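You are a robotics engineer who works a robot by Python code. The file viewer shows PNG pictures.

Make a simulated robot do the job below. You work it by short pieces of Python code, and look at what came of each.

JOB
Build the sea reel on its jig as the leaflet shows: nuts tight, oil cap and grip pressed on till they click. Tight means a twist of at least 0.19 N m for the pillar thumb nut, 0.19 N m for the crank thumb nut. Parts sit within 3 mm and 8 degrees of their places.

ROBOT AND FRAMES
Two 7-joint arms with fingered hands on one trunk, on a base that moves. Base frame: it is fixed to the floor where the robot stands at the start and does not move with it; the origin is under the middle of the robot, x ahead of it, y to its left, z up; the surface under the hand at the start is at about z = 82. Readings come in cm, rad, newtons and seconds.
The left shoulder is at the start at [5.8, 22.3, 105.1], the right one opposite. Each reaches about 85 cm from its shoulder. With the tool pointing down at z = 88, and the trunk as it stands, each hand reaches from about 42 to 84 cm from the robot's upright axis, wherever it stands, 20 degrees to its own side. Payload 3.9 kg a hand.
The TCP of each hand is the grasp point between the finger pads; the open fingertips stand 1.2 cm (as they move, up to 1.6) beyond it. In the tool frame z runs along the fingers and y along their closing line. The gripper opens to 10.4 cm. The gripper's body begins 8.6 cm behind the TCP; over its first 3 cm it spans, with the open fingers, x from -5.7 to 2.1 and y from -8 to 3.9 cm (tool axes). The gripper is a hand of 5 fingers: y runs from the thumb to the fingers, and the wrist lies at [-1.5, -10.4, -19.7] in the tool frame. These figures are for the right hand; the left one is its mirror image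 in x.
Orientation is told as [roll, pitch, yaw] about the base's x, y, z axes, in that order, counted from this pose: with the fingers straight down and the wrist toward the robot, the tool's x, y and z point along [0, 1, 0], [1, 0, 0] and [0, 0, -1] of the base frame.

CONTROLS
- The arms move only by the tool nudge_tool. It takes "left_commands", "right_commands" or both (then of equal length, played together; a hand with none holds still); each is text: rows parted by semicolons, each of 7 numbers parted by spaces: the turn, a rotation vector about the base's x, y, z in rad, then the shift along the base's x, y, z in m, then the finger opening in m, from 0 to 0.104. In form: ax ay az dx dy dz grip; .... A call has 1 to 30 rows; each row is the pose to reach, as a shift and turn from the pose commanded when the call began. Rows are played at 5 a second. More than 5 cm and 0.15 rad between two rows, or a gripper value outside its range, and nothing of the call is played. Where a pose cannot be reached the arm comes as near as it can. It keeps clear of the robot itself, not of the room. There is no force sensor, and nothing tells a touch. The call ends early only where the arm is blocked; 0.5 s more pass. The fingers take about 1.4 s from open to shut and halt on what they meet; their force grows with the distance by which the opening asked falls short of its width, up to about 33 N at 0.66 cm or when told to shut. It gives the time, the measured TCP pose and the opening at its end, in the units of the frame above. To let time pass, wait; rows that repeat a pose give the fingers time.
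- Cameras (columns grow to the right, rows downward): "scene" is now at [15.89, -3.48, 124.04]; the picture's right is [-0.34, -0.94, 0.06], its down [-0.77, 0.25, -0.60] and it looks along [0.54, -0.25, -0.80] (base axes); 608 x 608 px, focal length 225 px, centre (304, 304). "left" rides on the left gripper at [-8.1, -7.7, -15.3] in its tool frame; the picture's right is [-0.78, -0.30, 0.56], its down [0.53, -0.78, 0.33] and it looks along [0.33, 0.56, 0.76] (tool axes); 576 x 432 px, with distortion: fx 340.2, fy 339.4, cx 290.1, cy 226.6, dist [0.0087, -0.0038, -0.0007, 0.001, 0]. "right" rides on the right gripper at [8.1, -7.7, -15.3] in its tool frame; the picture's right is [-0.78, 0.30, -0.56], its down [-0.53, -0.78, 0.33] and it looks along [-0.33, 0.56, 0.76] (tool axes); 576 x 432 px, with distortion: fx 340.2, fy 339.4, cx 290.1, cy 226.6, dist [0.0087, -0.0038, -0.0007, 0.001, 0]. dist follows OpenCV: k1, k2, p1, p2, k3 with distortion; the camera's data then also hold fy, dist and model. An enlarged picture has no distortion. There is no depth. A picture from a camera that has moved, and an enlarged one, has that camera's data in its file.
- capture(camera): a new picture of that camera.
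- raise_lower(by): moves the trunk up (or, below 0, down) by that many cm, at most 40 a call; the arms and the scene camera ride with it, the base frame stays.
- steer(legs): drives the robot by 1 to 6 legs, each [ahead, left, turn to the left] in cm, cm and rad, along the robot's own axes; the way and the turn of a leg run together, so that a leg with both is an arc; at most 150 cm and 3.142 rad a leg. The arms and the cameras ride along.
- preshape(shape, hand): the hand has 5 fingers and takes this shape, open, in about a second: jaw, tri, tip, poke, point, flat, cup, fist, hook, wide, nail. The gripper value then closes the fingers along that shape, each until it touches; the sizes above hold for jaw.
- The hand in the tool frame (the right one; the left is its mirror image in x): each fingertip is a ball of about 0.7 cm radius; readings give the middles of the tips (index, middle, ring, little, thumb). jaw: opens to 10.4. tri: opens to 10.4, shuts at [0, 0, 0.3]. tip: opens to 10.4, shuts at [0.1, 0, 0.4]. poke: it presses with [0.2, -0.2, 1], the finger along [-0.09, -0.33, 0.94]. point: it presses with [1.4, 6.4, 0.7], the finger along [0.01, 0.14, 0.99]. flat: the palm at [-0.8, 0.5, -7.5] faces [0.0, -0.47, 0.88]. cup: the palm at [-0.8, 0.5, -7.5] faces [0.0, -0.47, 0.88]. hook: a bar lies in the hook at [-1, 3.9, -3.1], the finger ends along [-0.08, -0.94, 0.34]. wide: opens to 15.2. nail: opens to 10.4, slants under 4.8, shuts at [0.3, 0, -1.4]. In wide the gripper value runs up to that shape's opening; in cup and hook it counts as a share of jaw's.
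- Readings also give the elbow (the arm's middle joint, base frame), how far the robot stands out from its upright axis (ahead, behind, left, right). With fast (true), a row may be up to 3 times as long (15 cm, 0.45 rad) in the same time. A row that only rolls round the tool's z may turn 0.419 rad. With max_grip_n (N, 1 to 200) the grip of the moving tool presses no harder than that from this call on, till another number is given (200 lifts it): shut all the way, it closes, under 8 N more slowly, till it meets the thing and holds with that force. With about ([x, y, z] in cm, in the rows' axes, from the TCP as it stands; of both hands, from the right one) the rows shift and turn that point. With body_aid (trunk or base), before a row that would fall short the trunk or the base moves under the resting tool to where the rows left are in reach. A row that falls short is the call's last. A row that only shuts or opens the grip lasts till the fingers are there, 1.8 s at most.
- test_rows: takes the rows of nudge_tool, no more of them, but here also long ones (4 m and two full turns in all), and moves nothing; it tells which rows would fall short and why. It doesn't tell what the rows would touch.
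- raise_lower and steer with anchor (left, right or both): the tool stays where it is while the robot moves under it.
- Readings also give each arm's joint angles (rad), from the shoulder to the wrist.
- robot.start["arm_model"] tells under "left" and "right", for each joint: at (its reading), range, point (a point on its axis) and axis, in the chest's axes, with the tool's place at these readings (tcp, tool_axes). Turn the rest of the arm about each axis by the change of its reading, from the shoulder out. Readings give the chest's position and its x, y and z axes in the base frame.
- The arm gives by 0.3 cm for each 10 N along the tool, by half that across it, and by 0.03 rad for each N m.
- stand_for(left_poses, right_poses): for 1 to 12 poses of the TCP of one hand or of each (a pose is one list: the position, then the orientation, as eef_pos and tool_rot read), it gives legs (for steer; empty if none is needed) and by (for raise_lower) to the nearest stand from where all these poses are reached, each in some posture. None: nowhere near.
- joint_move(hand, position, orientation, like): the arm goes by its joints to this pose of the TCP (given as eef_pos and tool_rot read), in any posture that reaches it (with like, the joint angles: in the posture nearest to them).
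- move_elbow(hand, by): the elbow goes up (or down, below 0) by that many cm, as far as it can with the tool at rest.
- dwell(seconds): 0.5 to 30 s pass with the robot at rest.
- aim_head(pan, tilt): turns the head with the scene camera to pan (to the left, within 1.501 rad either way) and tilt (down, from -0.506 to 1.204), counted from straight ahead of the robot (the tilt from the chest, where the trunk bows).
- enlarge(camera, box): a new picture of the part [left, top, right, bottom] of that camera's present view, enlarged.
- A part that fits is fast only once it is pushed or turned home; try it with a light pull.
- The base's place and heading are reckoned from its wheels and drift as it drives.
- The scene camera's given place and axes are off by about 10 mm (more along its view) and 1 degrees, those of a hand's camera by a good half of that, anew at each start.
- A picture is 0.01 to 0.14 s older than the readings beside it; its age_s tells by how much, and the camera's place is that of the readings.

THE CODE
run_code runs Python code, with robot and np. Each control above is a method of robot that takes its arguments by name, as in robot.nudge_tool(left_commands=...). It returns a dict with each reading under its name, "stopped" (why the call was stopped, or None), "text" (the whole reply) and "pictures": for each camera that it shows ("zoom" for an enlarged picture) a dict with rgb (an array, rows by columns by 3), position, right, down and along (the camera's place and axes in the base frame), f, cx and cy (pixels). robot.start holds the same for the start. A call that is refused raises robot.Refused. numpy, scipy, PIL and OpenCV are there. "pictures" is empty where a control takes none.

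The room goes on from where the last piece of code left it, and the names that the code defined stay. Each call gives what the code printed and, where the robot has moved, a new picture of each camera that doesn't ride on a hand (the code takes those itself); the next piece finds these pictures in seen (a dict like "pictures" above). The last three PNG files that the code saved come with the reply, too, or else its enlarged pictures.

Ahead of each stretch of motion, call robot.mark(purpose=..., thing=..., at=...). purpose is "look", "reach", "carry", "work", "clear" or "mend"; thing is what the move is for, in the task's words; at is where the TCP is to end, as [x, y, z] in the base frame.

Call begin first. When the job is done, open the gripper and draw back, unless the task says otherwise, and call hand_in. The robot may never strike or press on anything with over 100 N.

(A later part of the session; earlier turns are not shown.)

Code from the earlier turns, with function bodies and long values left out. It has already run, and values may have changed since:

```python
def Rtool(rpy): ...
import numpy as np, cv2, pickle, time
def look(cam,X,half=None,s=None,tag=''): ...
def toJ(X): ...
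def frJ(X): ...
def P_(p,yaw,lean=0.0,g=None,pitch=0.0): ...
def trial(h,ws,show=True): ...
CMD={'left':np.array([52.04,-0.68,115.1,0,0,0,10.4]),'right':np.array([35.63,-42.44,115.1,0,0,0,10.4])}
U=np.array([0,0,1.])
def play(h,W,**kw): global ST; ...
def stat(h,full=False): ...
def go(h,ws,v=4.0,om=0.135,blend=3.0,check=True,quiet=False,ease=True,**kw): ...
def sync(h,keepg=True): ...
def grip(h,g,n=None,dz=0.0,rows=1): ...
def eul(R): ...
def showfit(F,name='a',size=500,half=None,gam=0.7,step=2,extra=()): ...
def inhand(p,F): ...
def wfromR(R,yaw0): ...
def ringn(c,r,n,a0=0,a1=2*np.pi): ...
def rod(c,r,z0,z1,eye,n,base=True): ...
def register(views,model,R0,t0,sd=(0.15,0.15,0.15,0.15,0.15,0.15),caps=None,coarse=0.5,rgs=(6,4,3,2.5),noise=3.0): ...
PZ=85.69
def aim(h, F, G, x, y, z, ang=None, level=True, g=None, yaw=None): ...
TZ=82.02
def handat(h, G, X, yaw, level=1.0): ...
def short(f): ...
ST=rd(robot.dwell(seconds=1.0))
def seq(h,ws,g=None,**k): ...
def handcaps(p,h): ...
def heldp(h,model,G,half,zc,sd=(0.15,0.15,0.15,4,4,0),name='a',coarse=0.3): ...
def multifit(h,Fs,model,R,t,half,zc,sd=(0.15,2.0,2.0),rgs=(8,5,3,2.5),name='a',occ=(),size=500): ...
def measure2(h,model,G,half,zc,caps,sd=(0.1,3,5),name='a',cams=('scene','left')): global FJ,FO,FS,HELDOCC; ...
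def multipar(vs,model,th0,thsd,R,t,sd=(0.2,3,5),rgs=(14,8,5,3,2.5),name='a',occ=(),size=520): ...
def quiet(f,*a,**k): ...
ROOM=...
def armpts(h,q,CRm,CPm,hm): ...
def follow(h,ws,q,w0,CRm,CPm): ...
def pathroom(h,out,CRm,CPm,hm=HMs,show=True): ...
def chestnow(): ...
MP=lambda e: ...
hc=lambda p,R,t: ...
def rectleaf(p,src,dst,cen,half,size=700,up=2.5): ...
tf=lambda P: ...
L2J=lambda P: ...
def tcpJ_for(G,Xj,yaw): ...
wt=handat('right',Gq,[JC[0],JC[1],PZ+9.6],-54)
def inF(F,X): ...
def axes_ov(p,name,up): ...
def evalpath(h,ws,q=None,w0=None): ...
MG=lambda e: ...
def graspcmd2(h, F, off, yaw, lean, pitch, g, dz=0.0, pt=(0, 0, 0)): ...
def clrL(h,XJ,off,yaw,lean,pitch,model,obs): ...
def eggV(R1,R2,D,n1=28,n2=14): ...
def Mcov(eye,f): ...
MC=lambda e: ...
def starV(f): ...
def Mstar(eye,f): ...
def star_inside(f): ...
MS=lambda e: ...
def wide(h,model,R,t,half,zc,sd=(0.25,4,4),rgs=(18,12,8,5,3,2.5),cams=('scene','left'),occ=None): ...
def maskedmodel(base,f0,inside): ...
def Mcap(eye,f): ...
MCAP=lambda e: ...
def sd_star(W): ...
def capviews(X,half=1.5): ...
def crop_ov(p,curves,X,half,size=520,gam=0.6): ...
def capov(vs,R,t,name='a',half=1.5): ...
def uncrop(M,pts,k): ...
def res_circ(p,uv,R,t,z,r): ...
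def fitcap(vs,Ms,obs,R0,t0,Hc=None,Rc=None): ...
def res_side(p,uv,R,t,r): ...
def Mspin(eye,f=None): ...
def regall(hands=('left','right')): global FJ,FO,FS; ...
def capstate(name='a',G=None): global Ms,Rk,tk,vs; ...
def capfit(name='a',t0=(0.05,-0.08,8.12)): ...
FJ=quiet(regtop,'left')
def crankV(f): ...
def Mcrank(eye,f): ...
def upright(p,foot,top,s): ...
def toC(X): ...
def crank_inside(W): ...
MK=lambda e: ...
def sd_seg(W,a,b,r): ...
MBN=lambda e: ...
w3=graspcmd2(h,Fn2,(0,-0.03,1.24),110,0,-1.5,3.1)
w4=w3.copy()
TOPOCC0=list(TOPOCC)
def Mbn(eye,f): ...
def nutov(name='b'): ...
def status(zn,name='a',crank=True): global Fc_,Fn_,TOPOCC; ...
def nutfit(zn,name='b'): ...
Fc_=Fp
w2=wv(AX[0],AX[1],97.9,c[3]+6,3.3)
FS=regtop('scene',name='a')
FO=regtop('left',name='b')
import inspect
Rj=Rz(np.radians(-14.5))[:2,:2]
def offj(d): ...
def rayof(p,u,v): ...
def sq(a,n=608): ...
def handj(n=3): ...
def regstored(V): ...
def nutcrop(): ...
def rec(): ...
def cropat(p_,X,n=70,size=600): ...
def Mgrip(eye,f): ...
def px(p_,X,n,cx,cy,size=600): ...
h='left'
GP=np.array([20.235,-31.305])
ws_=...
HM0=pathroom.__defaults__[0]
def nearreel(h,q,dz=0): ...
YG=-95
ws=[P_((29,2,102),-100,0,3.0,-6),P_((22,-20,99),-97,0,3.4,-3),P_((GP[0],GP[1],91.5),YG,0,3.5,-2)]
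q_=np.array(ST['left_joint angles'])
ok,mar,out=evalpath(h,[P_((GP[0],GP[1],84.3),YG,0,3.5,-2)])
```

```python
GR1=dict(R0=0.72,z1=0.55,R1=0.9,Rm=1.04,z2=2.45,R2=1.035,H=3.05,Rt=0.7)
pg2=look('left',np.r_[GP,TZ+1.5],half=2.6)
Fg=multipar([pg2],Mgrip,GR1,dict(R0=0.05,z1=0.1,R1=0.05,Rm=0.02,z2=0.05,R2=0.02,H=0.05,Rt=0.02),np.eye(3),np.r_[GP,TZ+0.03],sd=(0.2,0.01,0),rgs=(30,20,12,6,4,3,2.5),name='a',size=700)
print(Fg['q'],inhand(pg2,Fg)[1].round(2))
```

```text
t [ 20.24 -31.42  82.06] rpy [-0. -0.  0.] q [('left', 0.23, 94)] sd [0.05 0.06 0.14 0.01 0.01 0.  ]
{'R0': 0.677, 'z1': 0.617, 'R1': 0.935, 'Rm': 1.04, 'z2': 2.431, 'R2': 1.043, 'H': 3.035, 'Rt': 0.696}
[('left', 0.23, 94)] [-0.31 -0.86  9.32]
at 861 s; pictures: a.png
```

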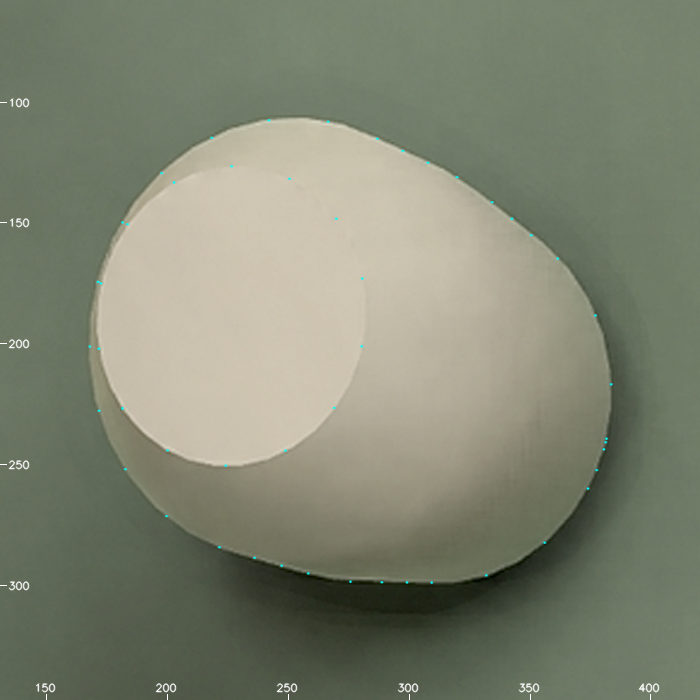

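```python
GR=dict(Fg['par']); MGR=lambda eye:Mgrip(eye,GR)
Fg['cmd']=CMD[h].copy()
OFFG=(-0.07,0.1,0.36); HG=1.85
w=graspcmd2(h,Fg,OFFG,YG,0,-2,3.3,dz=1.6,pt=(0,0,HG)); print(w.round(2))
w1=w.copy(); w1[2]+=2.5
go(h,[w1,w],v=2.5,blend=1.0)
def gripfit(t0,sd=(0.15,0.15,0.1,0.01,0.01,0),R=np.eye(3),name='a'):
    p_=look(h,np.array(t0)+R@[0,0,1.5],half=2.6)
    F_=register(p_,MGR,R,np.array(t0,float),sd,caps=lambda p,R,t:handcaps(p,h),coarse=0.3,rgs=(14,8,5,3,2.5)); F_['cmd']=CMD[h].copy(); F_['ts']=showfit(F_,name,600)
    G_=inhand(p_,F_); print('grip point in tool',(G_[0]@[0,0,HG]+G_[1]).round(2),'axis',G_[0][:,2].round(3),F_['t'].round(2),F_['q']); return G_,F_
Gg,Fg=gripfit(Fg['t'])
nearreel(h,np.array(ST['left_joint angles']))
```

```text
[ 20.09 -30.64  85.96 -95.     0.    -2.     3.3 ]
left t 862.3 at [ 20.28 -31.25  85.99 -95.11   0.11  -1.89   3.44] err [ 0.19 -0.61  0.03 -0.11  0.11  0.11] q [ 1.24 -0.14 -1.63  1.86  0.95 -1.04  0.4 ] elbow [ 34.   8. 103.]
   tips [[-1.01, 2.43, 0.48], [0.78, 2.33, 0.44], [2.51, -0.68, -5.66], [3.76, -0.83, -6.21], [-0.1, -2.53, 0.35]] chest [-0.06, -7.52, 115.41]
t [ 20.16 -31.38  81.91] rpy [-0. -0.  0.] q (0.27, 90, 90) sd [0.02 0.03 0.05 0.01 0.01 0.  ]
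grip point in tool [-0.06  0.05  2.15] axis [ 0.003  0.033 -0.999] [ 20.16 -31.38  81.91] (0.27, 90, 90)
   upper [ 33.8   8.  102.9] 7.5 4.6  from [  4.  15. 115.] to [ 34.   8. 103.]
   fore [ 26.9  -9.6 104.5] 5.2 4.2  from [ 34.   8. 103.] to [ 23. -20. 105.]
   wrist [ 22.7 -20.1 105.4] 5.5 10.2  from [ 23. -20. 105.] to [ 23. -20. 105.]
   neck [ 22.4 -23.5 101.2] 3.5 11.8  from [ 22. -24. 101.] to [ 22. -28.  97.]
   brk [ 19.3 -23.1 101.1] 1.3 15.6  from [ 19. -23. 101.] to [ 16. -23. 101.]
   cam [ 12.9 -22.1 101.1] 3.0 18.0  from [ 13. -22. 101.] to [ 13. -22. 101.]
   hand [ 24.2 -26.4  98.1] 1.2 14.2  from [ 20. -34.  86.] to [ 25. -27.  98.]
at 862 s; pictures: scene, a.png
```

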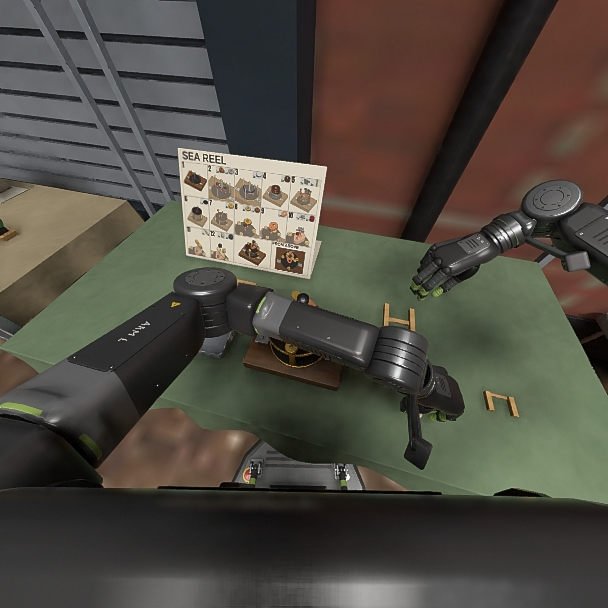

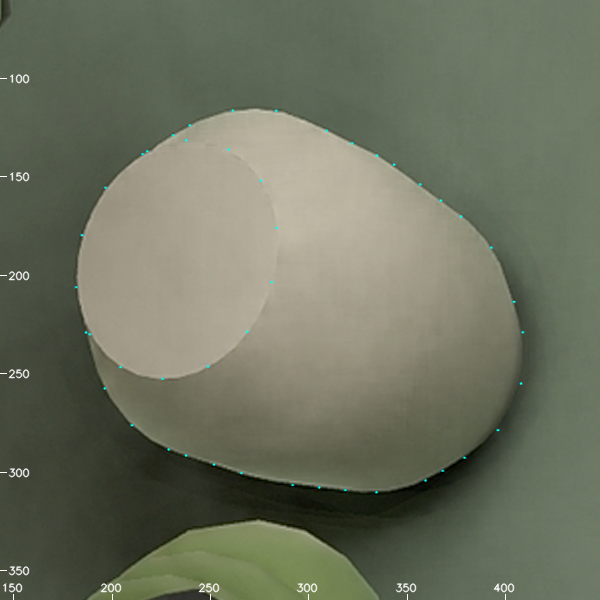

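```python
c=CMD[h].copy(); W=[]
for dz,g_ in ((0.7,3.1),(1.3,2.9),(1.68,2.8)):
    w=c.copy(); w[2]-=dz; w[6]=g_; W.append(w)
r=seq(h,W,max_grip_n=5)
Gg,Fg=gripfit(np.r_[Fg['t'][:2],82.0],sd=(0.15,0.15,0.04,0.01,0.01,0))
print([ST['left_fingertips'][i] for i in (0,1,4)])
```

```text
left t 863.4 at [ 20.25 -31.19  84.23 -95.11   0.06  -1.89   2.88] err [ 0.16 -0.55 -0.05 -0.11  0.06  0.11] q [ 1.16 -0.13 -1.62  1.85  0.9  -1.07  0.36] elbow [ 33.   8. 101.]
t [ 20.26 -31.36  82.  ] rpy [-0. -0.  0.] q (0.24, 89, 90) sd [0.02 0.02 0.03 0.01 0.01 0.  ]
grip point in tool [0.04 0.17 0.36] axis [ 0.001  0.032 -0.999] [ 20.26 -31.36  82.  ] (0.24, 89, 90)
[[-0.91, 2.08, 0.39], [0.91, 2.1, 0.31], [0.01, -2.19, 0.32]]
at 863 s; pictures: scene, a.png
```

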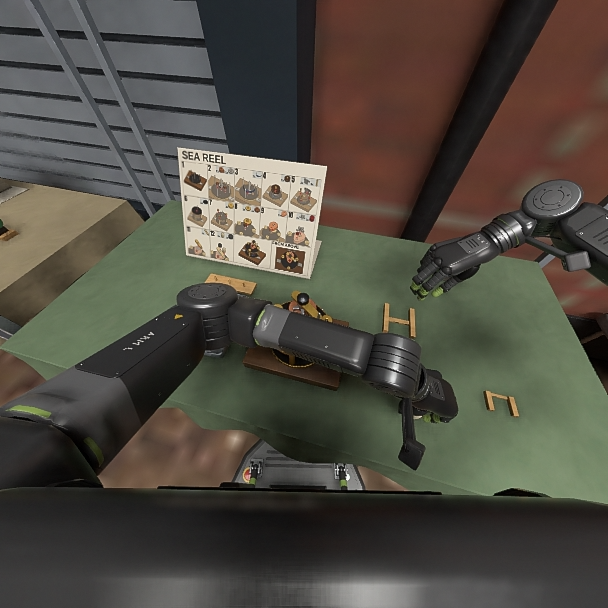

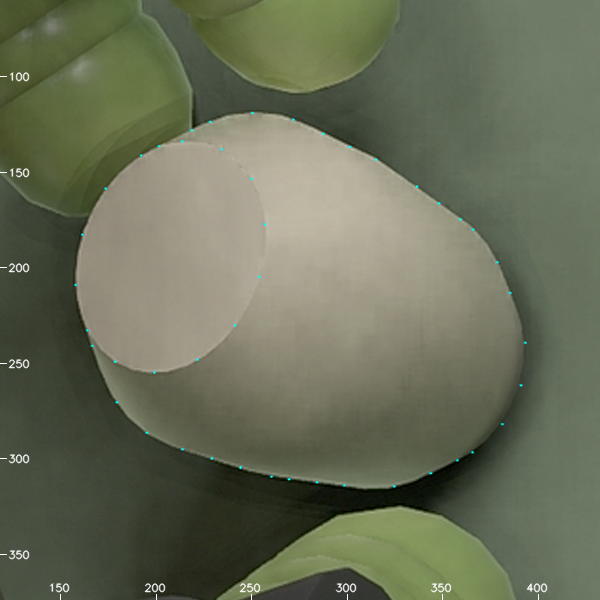

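```python
grip(h,0.0,5,rows=6)
Gg,Fg=gripfit(Fg['t'],sd=(0.15,0.15,0.04,5,5,0))
print(eul(Fg['R']).round(1))
```

```text
left t 865.5 at [ 20.21 -31.18  84.23 -95.11   0.11  -1.89   1.37] err [ 0.12 -0.54 -0.05 -0.11  0.11  0.11] q [ 1.16 -0.13 -1.62  1.85  0.9  -1.07  0.36] elbow [ 33.   8. 101.]
   tips [[-0.88, 1.29, 0.34], [0.88, 1.38, 0.42], [2.47, -0.59, -6.33], [3.6, -0.61, -6.87], [0.06, -1.54, 0.35]] chest [-0.05, -7.53, 115.36]
t [ 20.35 -31.19  81.99] rpy [-0.6 -0.2  0. ] q (0.25, 59, 60) sd [0.02 0.03 0.04 0.59 0.43 0.  ]
grip point in tool [ 0.14 -0.02  0.37] axis [-0.002  0.023 -1.   ] [ 20.35 -31.19  81.99] (0.25, 59, 60)
[-0.6 -0.2  0. ]
at 866 s; pictures: scene, a.png
```

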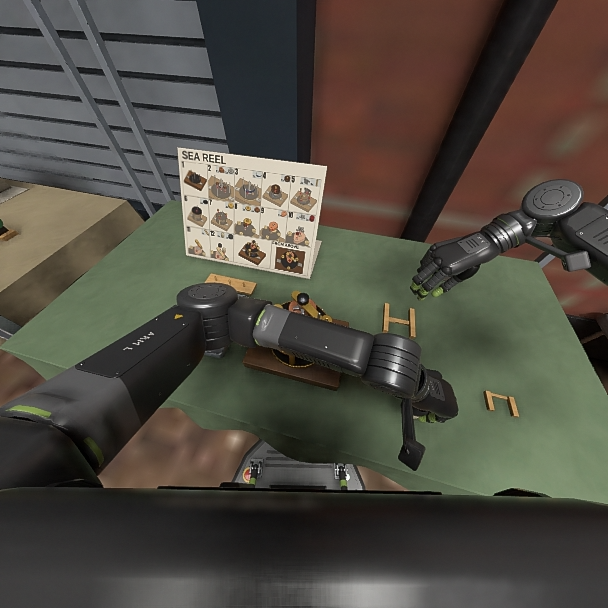

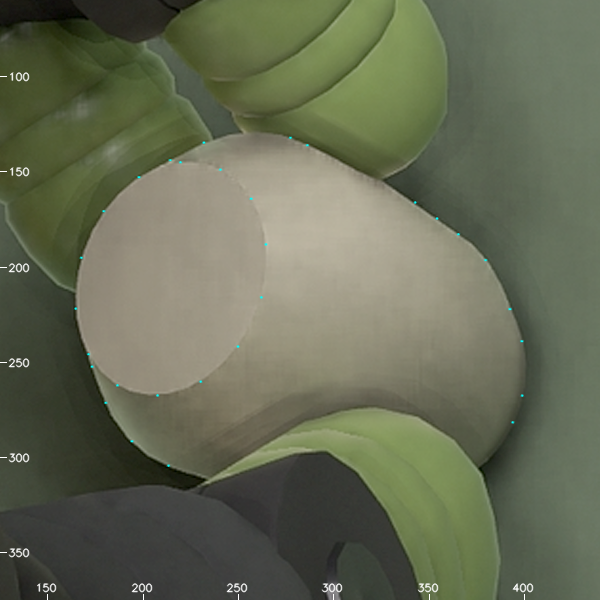

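```python
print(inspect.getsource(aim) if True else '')
PINJ=Fc_['R']@np.array([5,0,0.7])+Fc_['t']; print(PINJ.round(2))
YP=-112
wt=handat(h,Gg,frJ([PINJ[0],PINJ[1],PZ+12.9]),YP); print(wt.round(2))
c=CMD[h].copy()
w1=c.copy(); w1[2]+=4
w2=c.copy(); w2[:3]=(23,-27,97); w2[3]=-99
w3=wt.copy(); w3[:3]+=(-3,-4,2.2); w3[3]=-109
w4=wt.copy(); w4[2]+=1.2
ws=[w1,w2,w3,w4,wt]
ok,mar,out=evalpath(h,ws); print(ok,mar); pathroom(h,out,*chestnow(),show=True); print(trial(h,ws,show=False)[1])
```

```text
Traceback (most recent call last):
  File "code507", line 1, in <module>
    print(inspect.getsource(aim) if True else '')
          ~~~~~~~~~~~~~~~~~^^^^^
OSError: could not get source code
at 866 s; pictures: none, as the robot has not moved
```

```python
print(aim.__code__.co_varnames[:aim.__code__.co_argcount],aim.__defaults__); print(short(aim))
PINJ=Fc_['R']@np.array([5,0,0.7])+Fc_['t']; print(PINJ.round(2))
YP=-112
wt=handat(h,Gg,frJ([PINJ[0],PINJ[1],PZ+12.9]),YP); print(wt.round(2))
c=CMD[h].copy()
w1=c.copy(); w1[2]+=4
w2=c.copy(); w2[:3]=(23,-27,97); w2[3]=-99
w3=wt.copy(); w3[:3]+=(-3,-4,2.2); w3[3]=-109
w4=wt.copy(); w4[2]+=1.2
ws=[w1,w2,w3,w4,wt]
ok,mar,out=evalpath(h,ws); print(ok,mar); pathroom(h,out,*chestnow(),show=True); print(trial(h,ws,show=False)[1])
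```

```text
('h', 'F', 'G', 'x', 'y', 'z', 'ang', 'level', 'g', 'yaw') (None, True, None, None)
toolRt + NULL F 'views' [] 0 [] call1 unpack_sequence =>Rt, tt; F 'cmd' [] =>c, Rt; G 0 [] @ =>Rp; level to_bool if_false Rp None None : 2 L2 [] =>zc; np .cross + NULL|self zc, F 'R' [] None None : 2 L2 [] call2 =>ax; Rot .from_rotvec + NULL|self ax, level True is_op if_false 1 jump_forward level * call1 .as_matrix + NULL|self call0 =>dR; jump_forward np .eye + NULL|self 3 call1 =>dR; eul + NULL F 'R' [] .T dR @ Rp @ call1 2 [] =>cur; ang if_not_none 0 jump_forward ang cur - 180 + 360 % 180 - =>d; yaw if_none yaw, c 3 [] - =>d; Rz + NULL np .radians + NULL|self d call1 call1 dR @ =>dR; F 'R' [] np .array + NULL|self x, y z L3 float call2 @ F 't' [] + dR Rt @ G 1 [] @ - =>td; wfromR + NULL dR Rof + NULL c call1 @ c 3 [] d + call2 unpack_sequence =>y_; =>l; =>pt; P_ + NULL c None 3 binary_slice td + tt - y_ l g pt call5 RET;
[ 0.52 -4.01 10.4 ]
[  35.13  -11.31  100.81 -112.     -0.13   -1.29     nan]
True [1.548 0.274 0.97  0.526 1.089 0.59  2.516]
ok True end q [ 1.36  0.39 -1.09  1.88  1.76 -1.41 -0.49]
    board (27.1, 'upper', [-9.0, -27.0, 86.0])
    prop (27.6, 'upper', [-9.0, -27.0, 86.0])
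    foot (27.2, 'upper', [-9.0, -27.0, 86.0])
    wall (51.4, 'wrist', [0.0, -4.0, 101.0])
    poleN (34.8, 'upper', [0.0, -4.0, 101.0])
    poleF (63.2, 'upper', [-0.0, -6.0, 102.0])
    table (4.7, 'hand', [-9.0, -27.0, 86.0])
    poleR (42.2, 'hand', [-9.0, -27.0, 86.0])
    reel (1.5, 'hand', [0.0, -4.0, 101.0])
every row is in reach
at 866 s; pictures: scene
```

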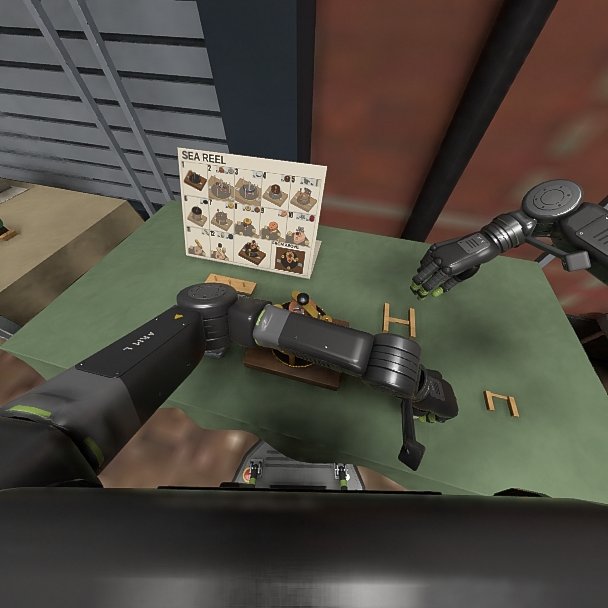

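```python
for w_ in (w4,wt): w_[:2]+=(-0.1,0.35)
robot.mark(purpose='carry',thing='grip',at=list(wt[:3]-[0,0,2.3]))
grip(h,0.0,9,rows=1)
go(h,[w1,w2,w3,w4,wt],v=3.5,blend=2.5)
Gg2=heldp(h,MGR,Gg,2.6,1.5,name='b')
GCAP=[((0,0,0.7),(0,0,2.4),1.05)]
Gg3,Fgj=measure2(h,MGR,Gg2,2.2,1.2,GCAP,sd=(0.1,3,0),cams=('scene','right'))
```

```text
left t 866.1 at [ 20.23 -31.17  84.21 -95.11   0.11  -1.89   1.5 ] err [ 0.14 -0.53 -0.07 -0.11  0.11  0.11] q [ 1.16 -0.13 -1.62  1.85  0.9  -1.07  0.36] elbow [ 33.   8. 101.]
   tips [[-0.94, 1.25, 0.4], [0.91, 1.4, 0.31], [2.55, -0.49, -6.48], [3.66, -0.55, -6.97], [0.07, -1.5, 0.34]] chest [-0.04, -7.53, 115.36]
left t 869.0 at [  35.04  -11.47  100.76 -112.07   -0.29   -1.03    1.48] err [ 0.01 -0.51 -0.05 -0.07 -0.16  0.26] q [ 1.47  0.43 -1.22  1.88  1.84 -1.3  -0.51] elbow [ 35.  27. 111.]
   tips [[-0.94, 1.25, 0.4], [0.98, 1.35, 0.36], [2.49, -0.45, -6.43], [3.71, -0.57, -6.94], [0.07, -1.5, 0.34]] chest [-0.11, -7.45, 115.42]
t [ 35.14 -11.48  98.48] rpy [  0.5   1.9 -16.9] q (0.16, 56, 56) sd [0.02 0.05 0.07 0.54 0.45 0.  ]
in hand [ 0.11 -0.05  2.23] turned [ 0.  -1.8 -0. ]
t [35.75 -7.3  85.57] rpy [ -0.2  -0.1 -14.5] q (0.27, 204, 208) sd [0.02 0.02 0.03 0.12 0.16 0.17]
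t [35.9  -7.31 85.67] rpy [ -0.3  -0.5 -14.8] q (0.27, 561, 566) sd [0.02 0.01 0.05 0.1  0.1  0.1 ]
t [35.75 -7.34 85.81] rpy [  0.1  -0.2 -14.3] q (0.26, 566, 571) sd [0.01 0.03 0.02 0.05 0.06 0.1 ]
hand only: part in jig [ 0.47 -4.24 12.9 ] [ 0.7  2.  -2.5]
t [ 0.48 -4.26 12.85] rpy [ 0.9  2.2 -2.5] q [('left', 0.27, 56), ('scene', 0.25, 50), ('right', 0.49, 36)] sd [0.01 0.01 0.01 0.28 0.21 0.  ]
   in hand [ 0.13 -0.03  2.28] shift [0.02 0.02 0.05] turned [ 0.2 -0.3 -0. ]
at 869 s; pictures: scene, b.png, a.png
```

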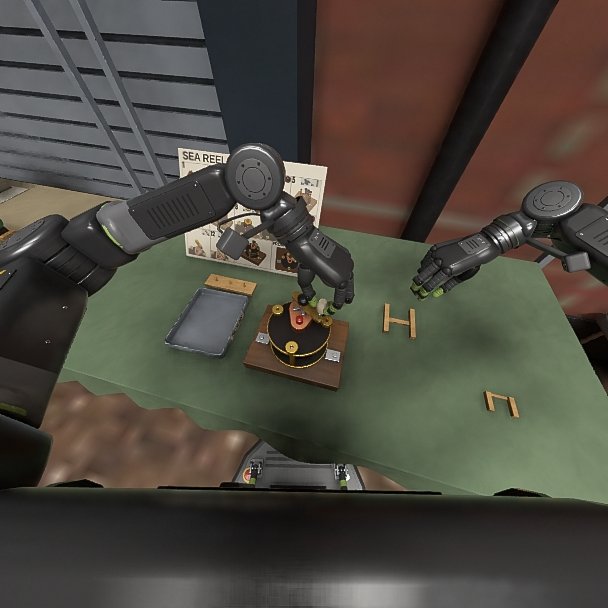

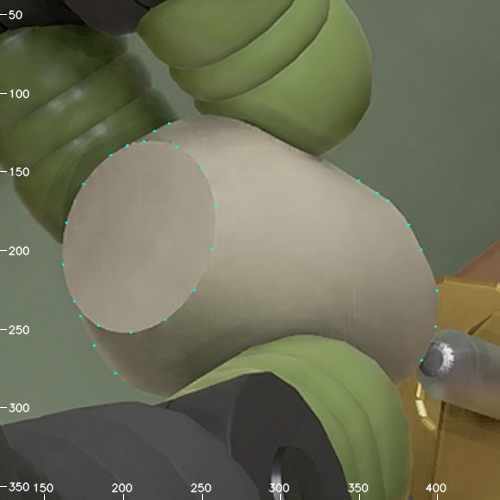

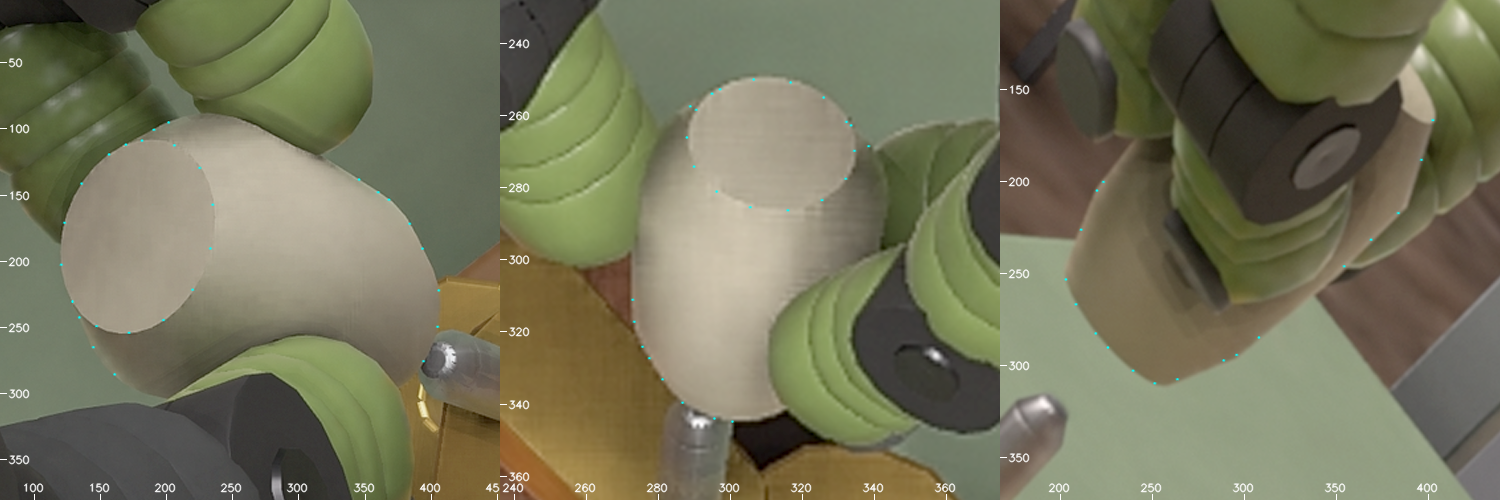

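```python
def Mpin(eye,f):
    b=np.arctan2(eye[1],eye[0])
    return rod((0,0),f['R'],0.1,f['H']-0.35,eye,10,False)+[ringn((0,0,0),f['R'],8,b-1.2,b+1.2),ringn((0,0,f['H']),f['Rt'],10,b+np.pi-1.3,b+np.pi+1.3)]
def pinfit(name='a'):
    vs=capviews([PINJ[0],PINJ[1],11.2],1.3)
    occ=[(Fgj['R']@np.array(a)+Fgj['t'],Fgj['R']@np.array(b)+Fgj['t'],r_) for a,b,r_ in GCAP]
    F_=multipar(vs,Mpin,dict(R=0.29,H=1.46,Rt=0.15),dict(R=0.02,H=0.1,Rt=0.03),np.eye(3),np.r_[PINJ[:2],10.39],sd=(0.08,0.7,0),rgs=(8,5,3,2.5),name=name,occ=occ,size=500)
    print(F_['q'],'top',(F_['R']@[0,0,F_['par']['H']]+F_['t']).round(2)); return F_
Fp_=pinfit()
```

```text
t [ 0.51 -4.02 10.41] rpy [ 0.  -0.1 -0. ] q [('left', 0.22, 28), ('scene', 0.01, 28), ('right', 0.28, 38)] sd [0.01 0.01 0.01 0.61 0.55 0.  ]
{'R': 0.298, 'H': 1.447, 'Rt': 0.153}
[('left', 0.22, 28), ('scene', 0.01, 28), ('right', 0.28, 38)] top [ 0.51 -4.02 11.86]
at 869 s; pictures: a.png
```

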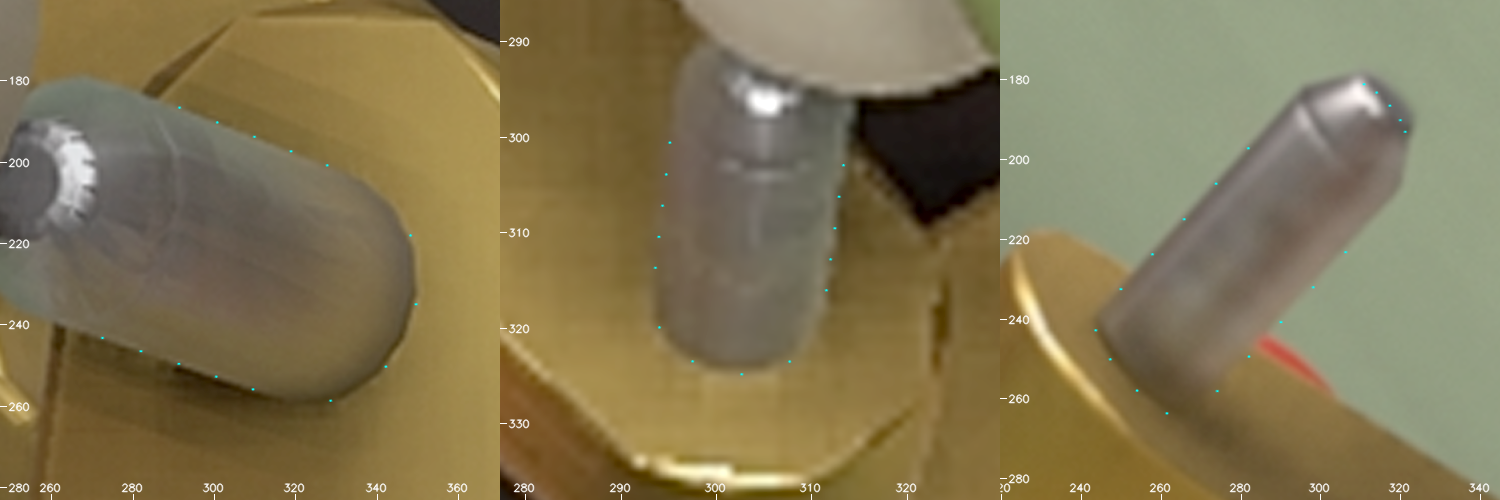

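```python
PINJ=np.array([0.51,-4.02,10.4]); Gg=Gg3
w=aim(h,FJ,Gg,PINJ[0],PINJ[1]-0.04,12.15,level=True,yaw=YP); print(w.round(2),CMD[h].round(2))
wm=w.copy(); wm[2]+=0.45
seq(h,[wm,w])
Gg,Fgj=measure2(h,MGR,Gg,2.2,1.2,GCAP,sd=(0.1,2,0),cams=('scene','right'))
```

```text
[  35.03  -10.71  100.1  -112.06    2.18   -2.       nan] [  35.03  -10.96  100.81 -112.     -0.13   -1.29    0.  ]
left t 869.8 at [  35.27  -11.28  100.19 -112.19    2.01   -1.72    1.5 ] err [ 0.24 -0.57  0.09 -0.12 -0.18  0.28] q [ 1.45  0.46 -1.22  1.92  1.81 -1.27 -0.52] elbow [ 34.  27. 111.]
t [35.76 -7.38 85.6 ] rpy [ -0.    0.1 -14.6] q (0.3, 208, 227) sd [0.02 0.02 0.03 0.15 0.16 0.17]
t [35.91 -7.31 85.67] rpy [ -0.3  -0.5 -14.8] q (0.26, 561, 565) sd [0.02 0.01 0.05 0.1  0.1  0.1 ]
t [35.77 -7.34 85.8 ] rpy [  0.1  -0.2 -14.3] q (0.28, 568, 573) sd [0.01 0.03 0.02 0.05 0.06 0.1 ]
hand only: part in jig [ 0.6  -4.02 12.17] [-0.1 -0.2 -2.5]
t [ 0.63 -4.01 12.18] rpy [-0.1 -0.6 -2.5] q [('left', 0.33, 55), ('scene', 0.76, 54), ('right', 0.95, 29)] sd [0.01 0.01 0.01 0.31 0.23 0.  ]
   in hand [ 0.16 -0.04  2.27] shift [ 0.03 -0.02 -0.01] turned [0.1 0.4 0. ]
at 870 s; pictures: scene, a.png
```

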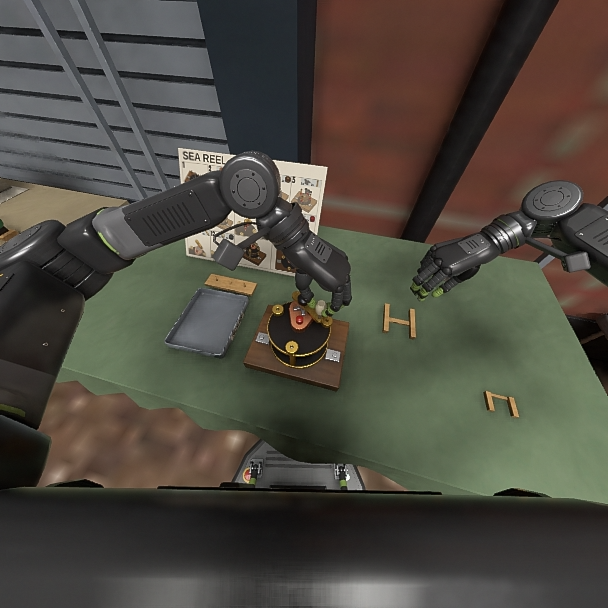

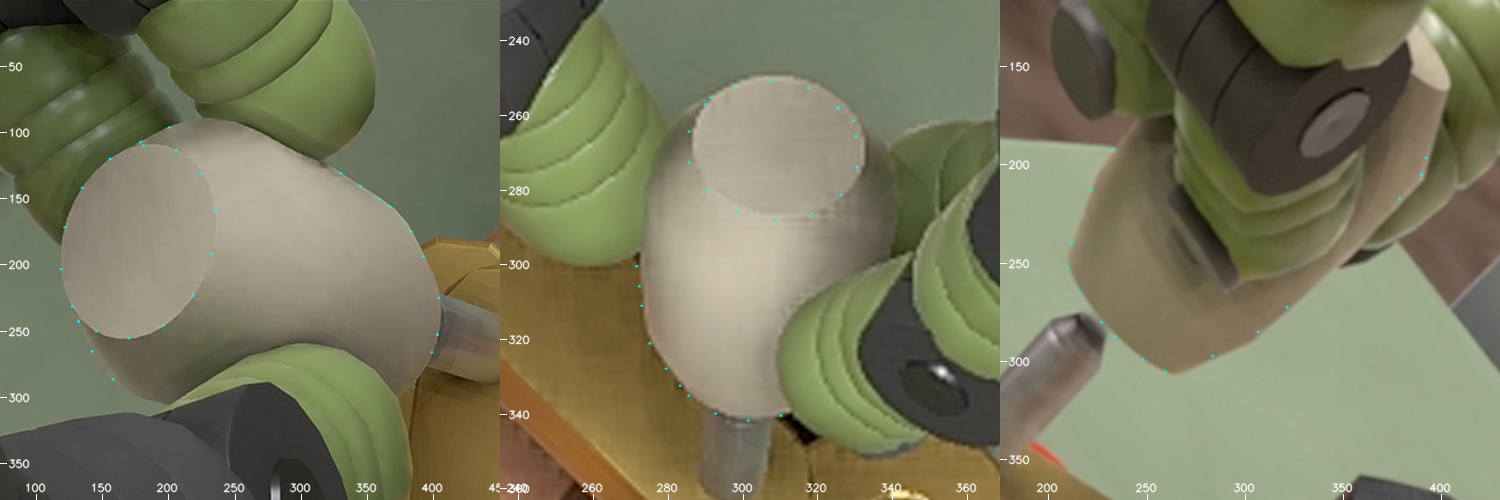

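```python
def gripwide(t0,R=np.eye(3),sd=(0.2,2,0),name='b'):
    return multifit(h,{'left':FJ,'scene':FS,'right':FO},MGR,R,np.array(t0,float),2.2,1.2,sd=sd,rgs=(14,10,6,4,3,2.5),name=name,occ=TOPOCC0)
G_,F_=gripwide(Fgj['t'])
Fp_=pinfit()
```

```text
t [ 0.63 -4.01 12.18] rpy [-0.1 -0.6  0. ] q [('left', 0.38, 56), ('scene', 0.73, 55), ('right', 0.74, 29)] sd [0.01 0.01 0.01 0.31 0.23 0.  ]
t [ 0.5  -4.01 10.4 ] rpy [ 0. -0. -0.] q [('left', 0.23, 21), ('scene', 0.27, 22), ('right', 0.18, 28)] sd [0.01 0.01 0.01 0.66 0.59 0.  ]
{'R': 0.297, 'H': 1.46, 'Rt': 0.15}
[('left', 0.23, 21), ('scene', 0.27, 22), ('right', 0.18, 28)] top [ 0.5  -4.01 11.86]
at 870 s; pictures: b.png, a.png
```

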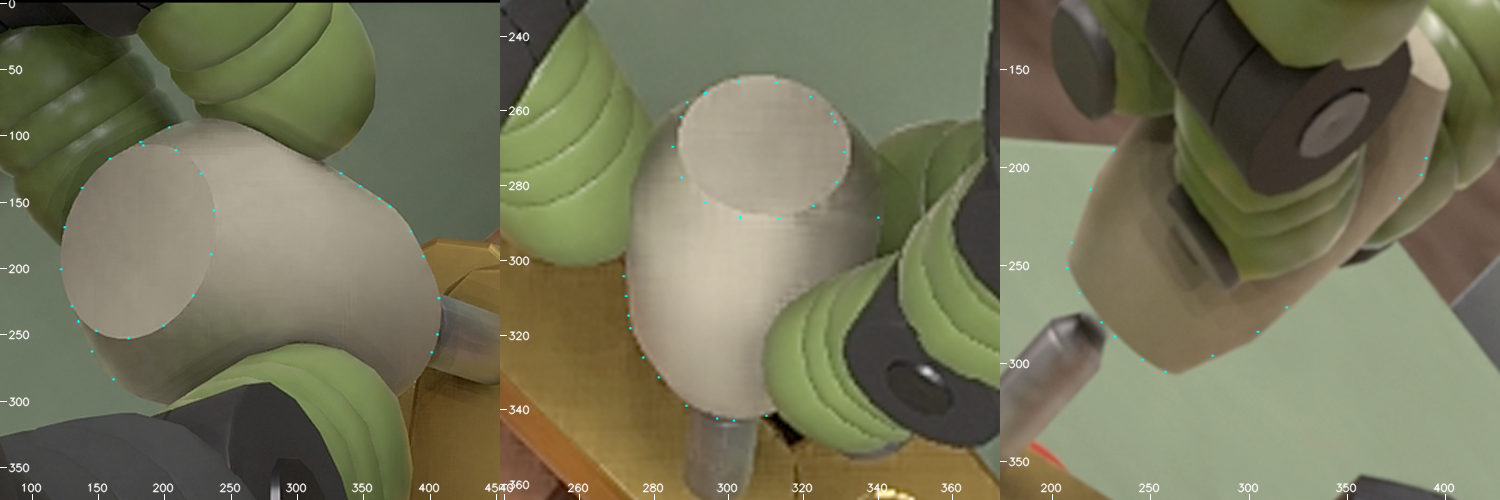

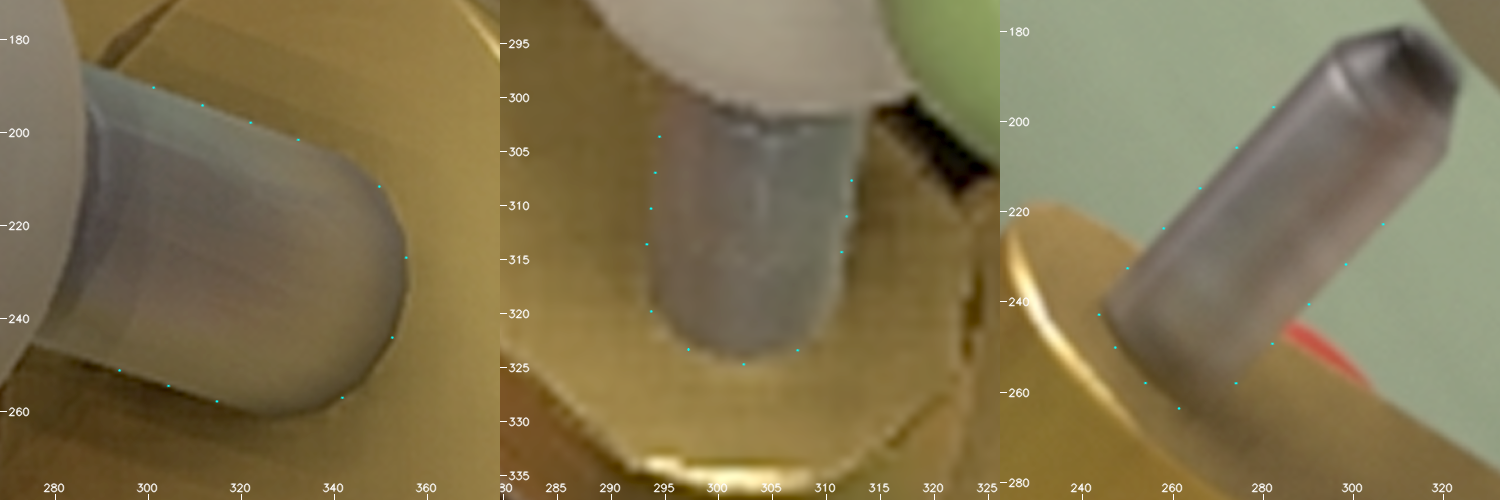

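```python
w=CMD[h].copy(); w[:2]+=Rj@np.array([-0.10,0.0]); w[2]-=0.14
seq(h,[w])
def meas(t0=None,name='a'):
    global Gg,Fgj
    Gg,Fgj=quiet(measure2,h,MGR,Gg,2.2,1.2,GCAP,sd=(0.15,2,0),cams=('scene','right'),name=name)
    Gg,Fgj=quiet(gripwide,Fgj['t'],Fgj['R'],name=name)
    print('grip',Fgj['t'].round(2),'tilt',np.degrees(Fgj['R'][:2,2]).round(1),Fgj['q'],'in hand',Gg[1].round(2),'z give',round(ST[h+'_eef_pos'][2]-CMD[h][2],2),'gap',ST[h+'_finger_gap'])
meas()
```

```text
left t 870.4 at [  35.14  -11.25   99.99 -112.19    2.01   -1.72    1.5 ] err [ 0.21 -0.56  0.03 -0.12 -0.18  0.28] q [ 1.44  0.46 -1.22  1.92  1.8  -1.27 -0.52] elbow [ 34.  27. 111.]
grip [ 0.56 -4.09 12.05] tilt [-0.3 -0.1] [('left', 0.23, 56), ('scene', 0.5, 52), ('right', 0.47, 31)] in hand [ 0.15 -0.04  2.27] z give 0.03 gap 1.5
at 870 s; pictures: scene, a.png
```

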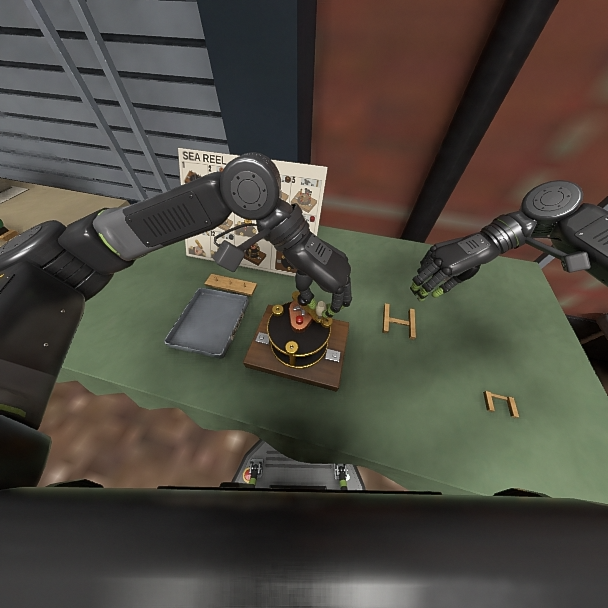

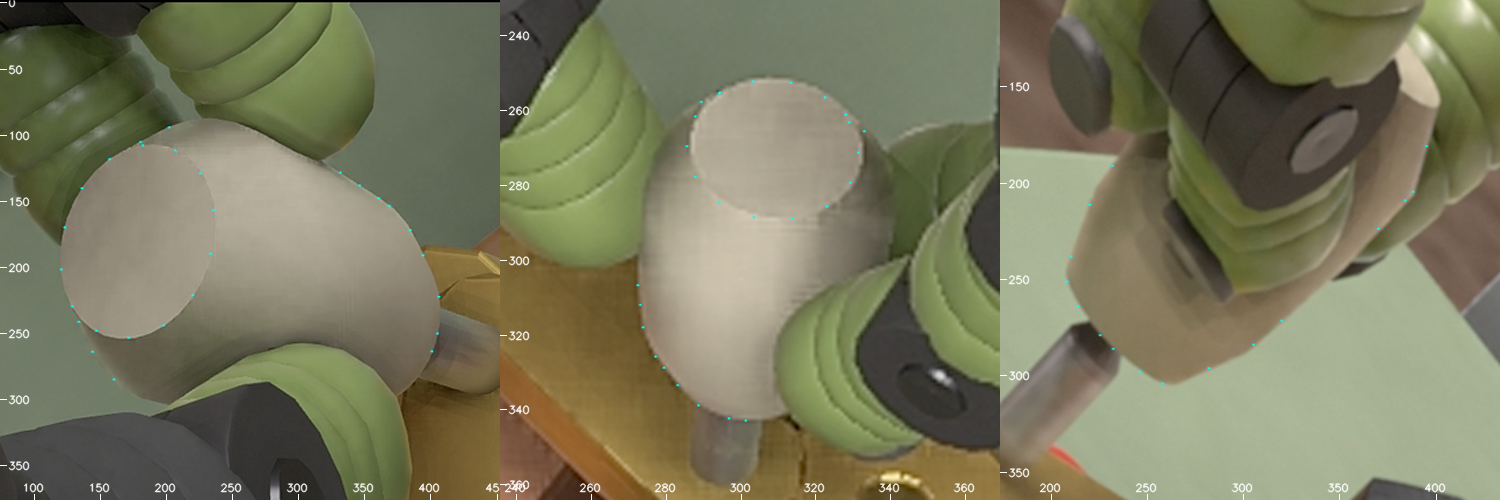

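```python
c=CMD[h].copy(); c[:2]+=Rj@np.array([-0.03,0.04]); W=[]
for dz in (0.2,0.45,0.7):
    w=c.copy(); w[2]-=dz; W.append(w)
seq(h,W); meas()
```

```text
grip [ 0.52 -3.97 11.32] tilt [-0.9 -0.1] [('left', 0.37, 55), ('scene', 0.98, 55), ('right', 0.72, 29)] in hand [ 0.15 -0.05  2.27] z give -0.06 gap 1.43
Traceback (most recent call last):
  File "code514", line 4, in <module>
    seq(h,W); meas()
    ~~~^^^^^
  File "code150", line 7, in seq
    r=play(h,W,**k); stat(h); return r
                     ~~~~^^^
AttributeError: 'NoneType' object has no attribute 'round'
at 871 s; pictures: scene, a.png
```

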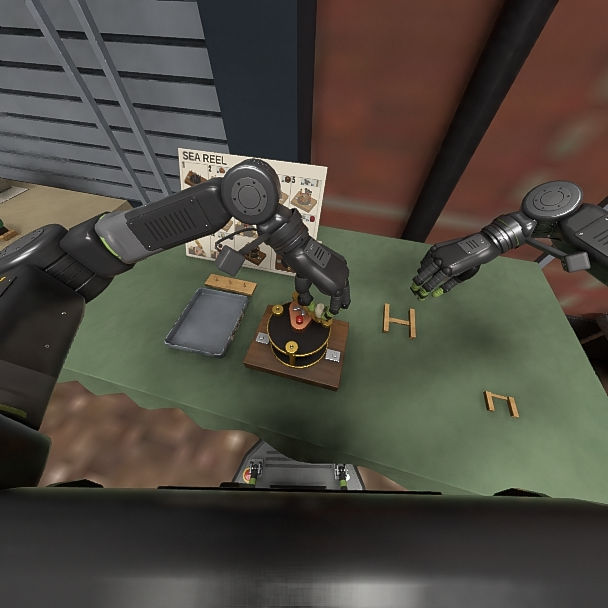

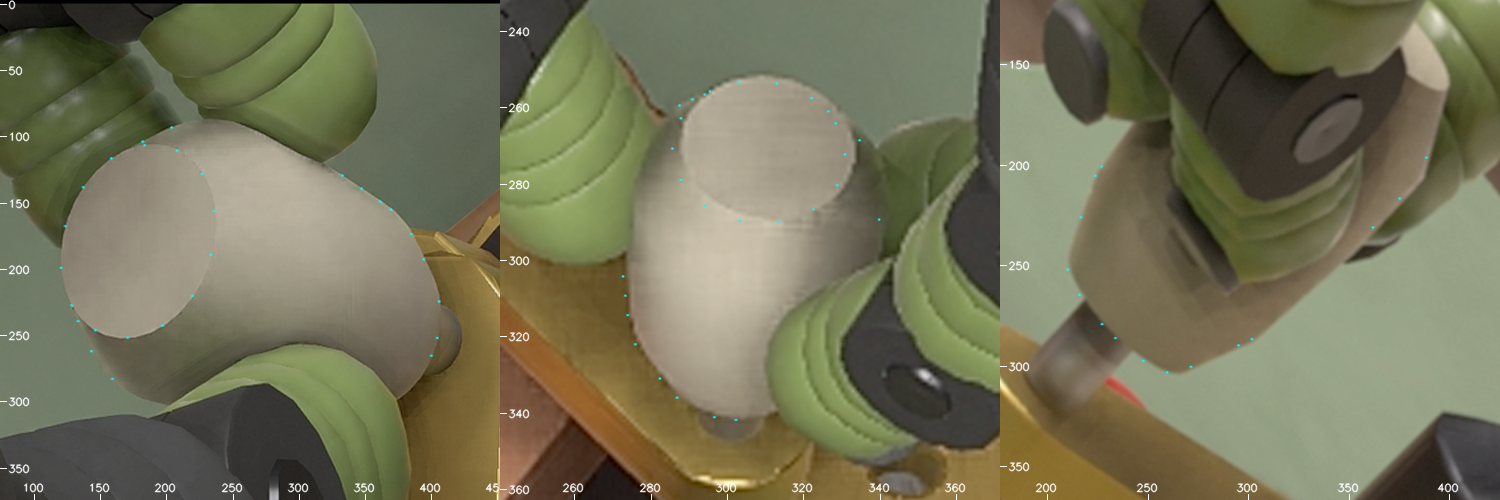

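```python
gripmeas=meas
print(short(stat)); print(short(sync))
users=[k for k,v in globals().items() if callable(v) and hasattr(v,'__code__') and 'meas' in v.__code__.co_names]; print(users)
def meas(h):
    y_,l_,p_=wfromR(Rtool(ST[h+'_tool_rot']),CMD[h][3])
    return np.r_[ST[h+'_eef_pos'],y_,l_,p_,ST[h+'_finger_gap']].astype(float)
stat('left'); stat('right')
```

```text
meas + NULL h call1 =>m; print + NULL h 't' ST 'time_s' [] 'at' m .round + NULL|self 2 call1 'err' m CMD h [] - None 6 binary_slice .round + NULL|self 2 call1 'q' np .round + NULL|self ST h '_joint angles' + [] 2 call2 'elbow' np .round + NULL|self ST h '_elbow' + [] call1 call11 pop_top full to_bool if_false print + NULL '   tips' ST h '_fingertips' + [] 'chest' ST 'chest position' [] call4 pop_top return_const None return_const None
meas + NULL h call1 =>m, m; None 3 binary_slice CMD h [] None 3 store_slice m 3 6 binary_slice CMD h [] 3 6 store_slice return_const None
['play', 'stat', 'sync', 'comp', 'steer']
left t 871.5 at [  35.21  -11.14   99.2  -112.19    2.01   -1.72    1.43] err [ 0.29 -0.5  -0.06 -0.12 -0.18  0.28] q [ 1.43  0.46 -1.23  1.92  1.79 -1.26 -0.53] elbow [ 34.  27. 110.]
right t 871.5 at [ 41.93 -35.52  96.01 102.73  -0.23 -12.15   3.15] err [-0.07 -0.52  0.01  0.23 -0.23 -0.15] q [ 1.34  1.14 -1.25  1.58  2.3  -1.48 -1.41] elbow [ 18. -59. 111.]
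at 871 s; pictures: none, as the robot has not moved
```

```python
print(short(play)); print(CMD['left'].round(2))
```

```text
range + NULL 0 len + NULL W call1 30 call3 get_iter for_iter =>k; W, k k 30 + binary_slice =>Wk; robot .nudge_tool () build_map h '_commands' + rowtext + NULL h, Wk call2 build_map dict_merge kw dict_merge call_function_ex =>r; rd + NULL r call1 =>ST; r 'stopped' [] to_bool if_false print + NULL 'STOPPED:' r 'stopped' [] call2 pop_top print + NULL r 'text' [] None 600 binary_slice call1 pop_top np .array + NULL|self Wk -1 [] call1 CMD h store_subscr meas + NULL h call1 =>m, m; None 6 binary_slice CMD h [] None 6 store_slice r swap pop_top RET; np .array + NULL|self Wk -1 [] call1 CMD h store_subscr jump_backward end_for pop_top r RET;
[  34.92  -10.64   99.26 -112.06    2.18   -2.      0.  ]
at 871 s; pictures: none, as the robot has not moved
```

```python
c=CMD[h].copy(); W=[]
for dz in (0.3,0.6,0.85):
    w=c.copy(); w[2]-=dz; W.append(w)
seq(h,W); gripmeas()
```

```text
left t 872.5 at [  35.08  -11.14   98.47 -112.19    2.01   -1.72    1.43] err [ 0.16 -0.5   0.06 -0.12 -0.18  0.28] q [ 1.41  0.46 -1.23  1.93  1.78 -1.25 -0.54] elbow [ 34.  27. 110.]
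grip [ 0.55 -4.01 10.51] tilt [-1.1 -0.4] [('left', 0.24, 56), ('scene', 0.25, 52), ('right', 0.26, 41)] in hand [ 0.17 -0.04  2.28] z give 0.06 gap 1.43
at 872 s; pictures: scene, a.png
```

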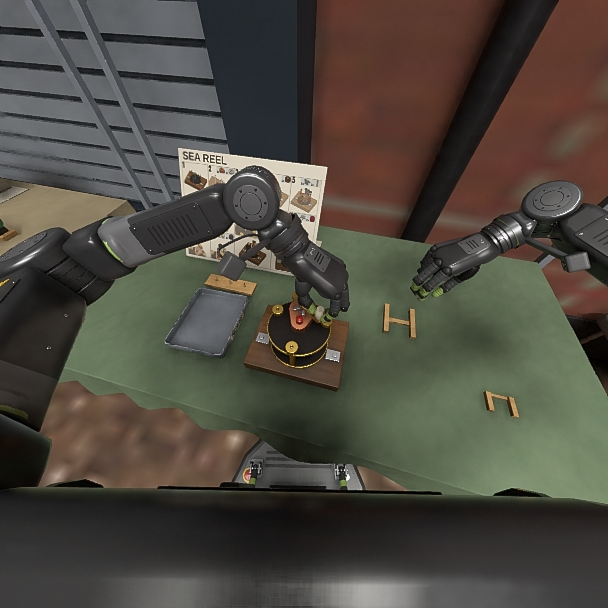

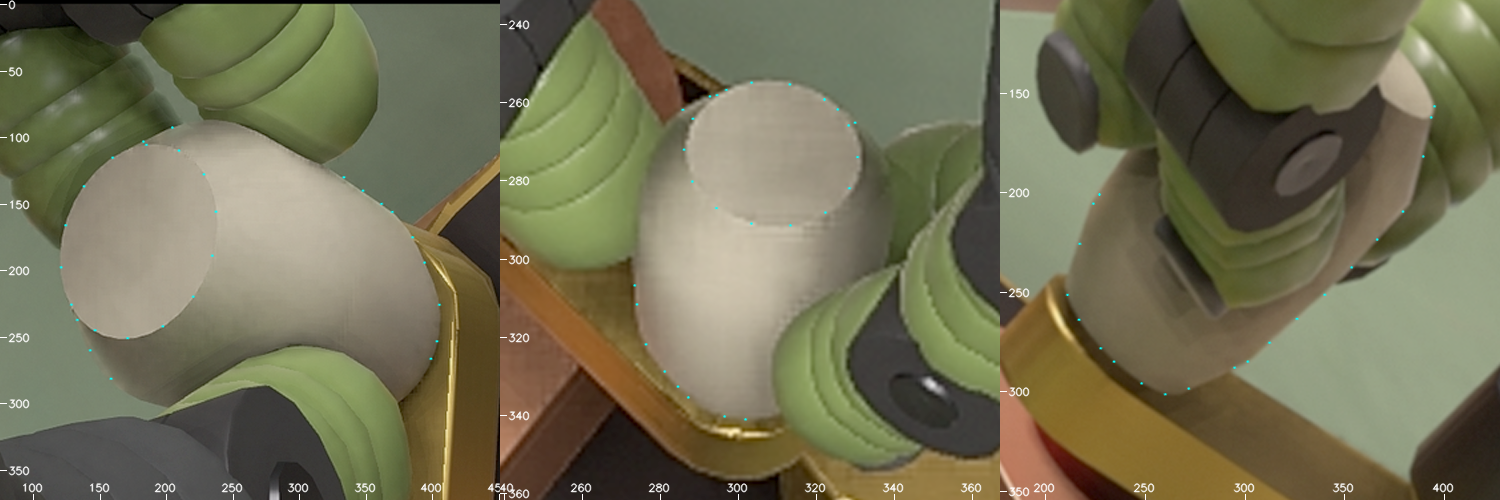

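```python
c=CMD[h].copy(); ZC0=c[2]
robot.mark(purpose='work',thing='grip (press it on till it clicks)',at=[c[0],c[1],c[2]-1.0])
W=[c.copy()]
for dz in (0.3,0.6):
    w=c.copy(); w[2]-=dz; W.append(w)
seq(h,W,max_grip_n=17); gripmeas(); print([ST['left_fingertips'][i] for i in (0,1,4)])
```

```text
left t 873.2 at [  35.05  -11.2    98.22 -112.13    2.18   -1.83    1.36] err [ 0.13 -0.56  0.41 -0.07 -0.01  0.16] q [ 1.41  0.46 -1.24  1.93  1.77 -1.25 -0.54] elbow [ 34.  27. 109.]
grip [ 0.51 -4.02 10.39] tilt [0.3 0.1] [('left', 0.28, 52), ('scene', 0.25, 51), ('right', 0.49, 40)] in hand [ 0.15 -0.03  2.22] z give 0.41 gap 1.36
[[-0.96, 1.15, 0.44], [0.88, 1.3, 0.3], [-0.05, -1.48, 0.38]]
at 873 s; pictures: scene, a.png
```

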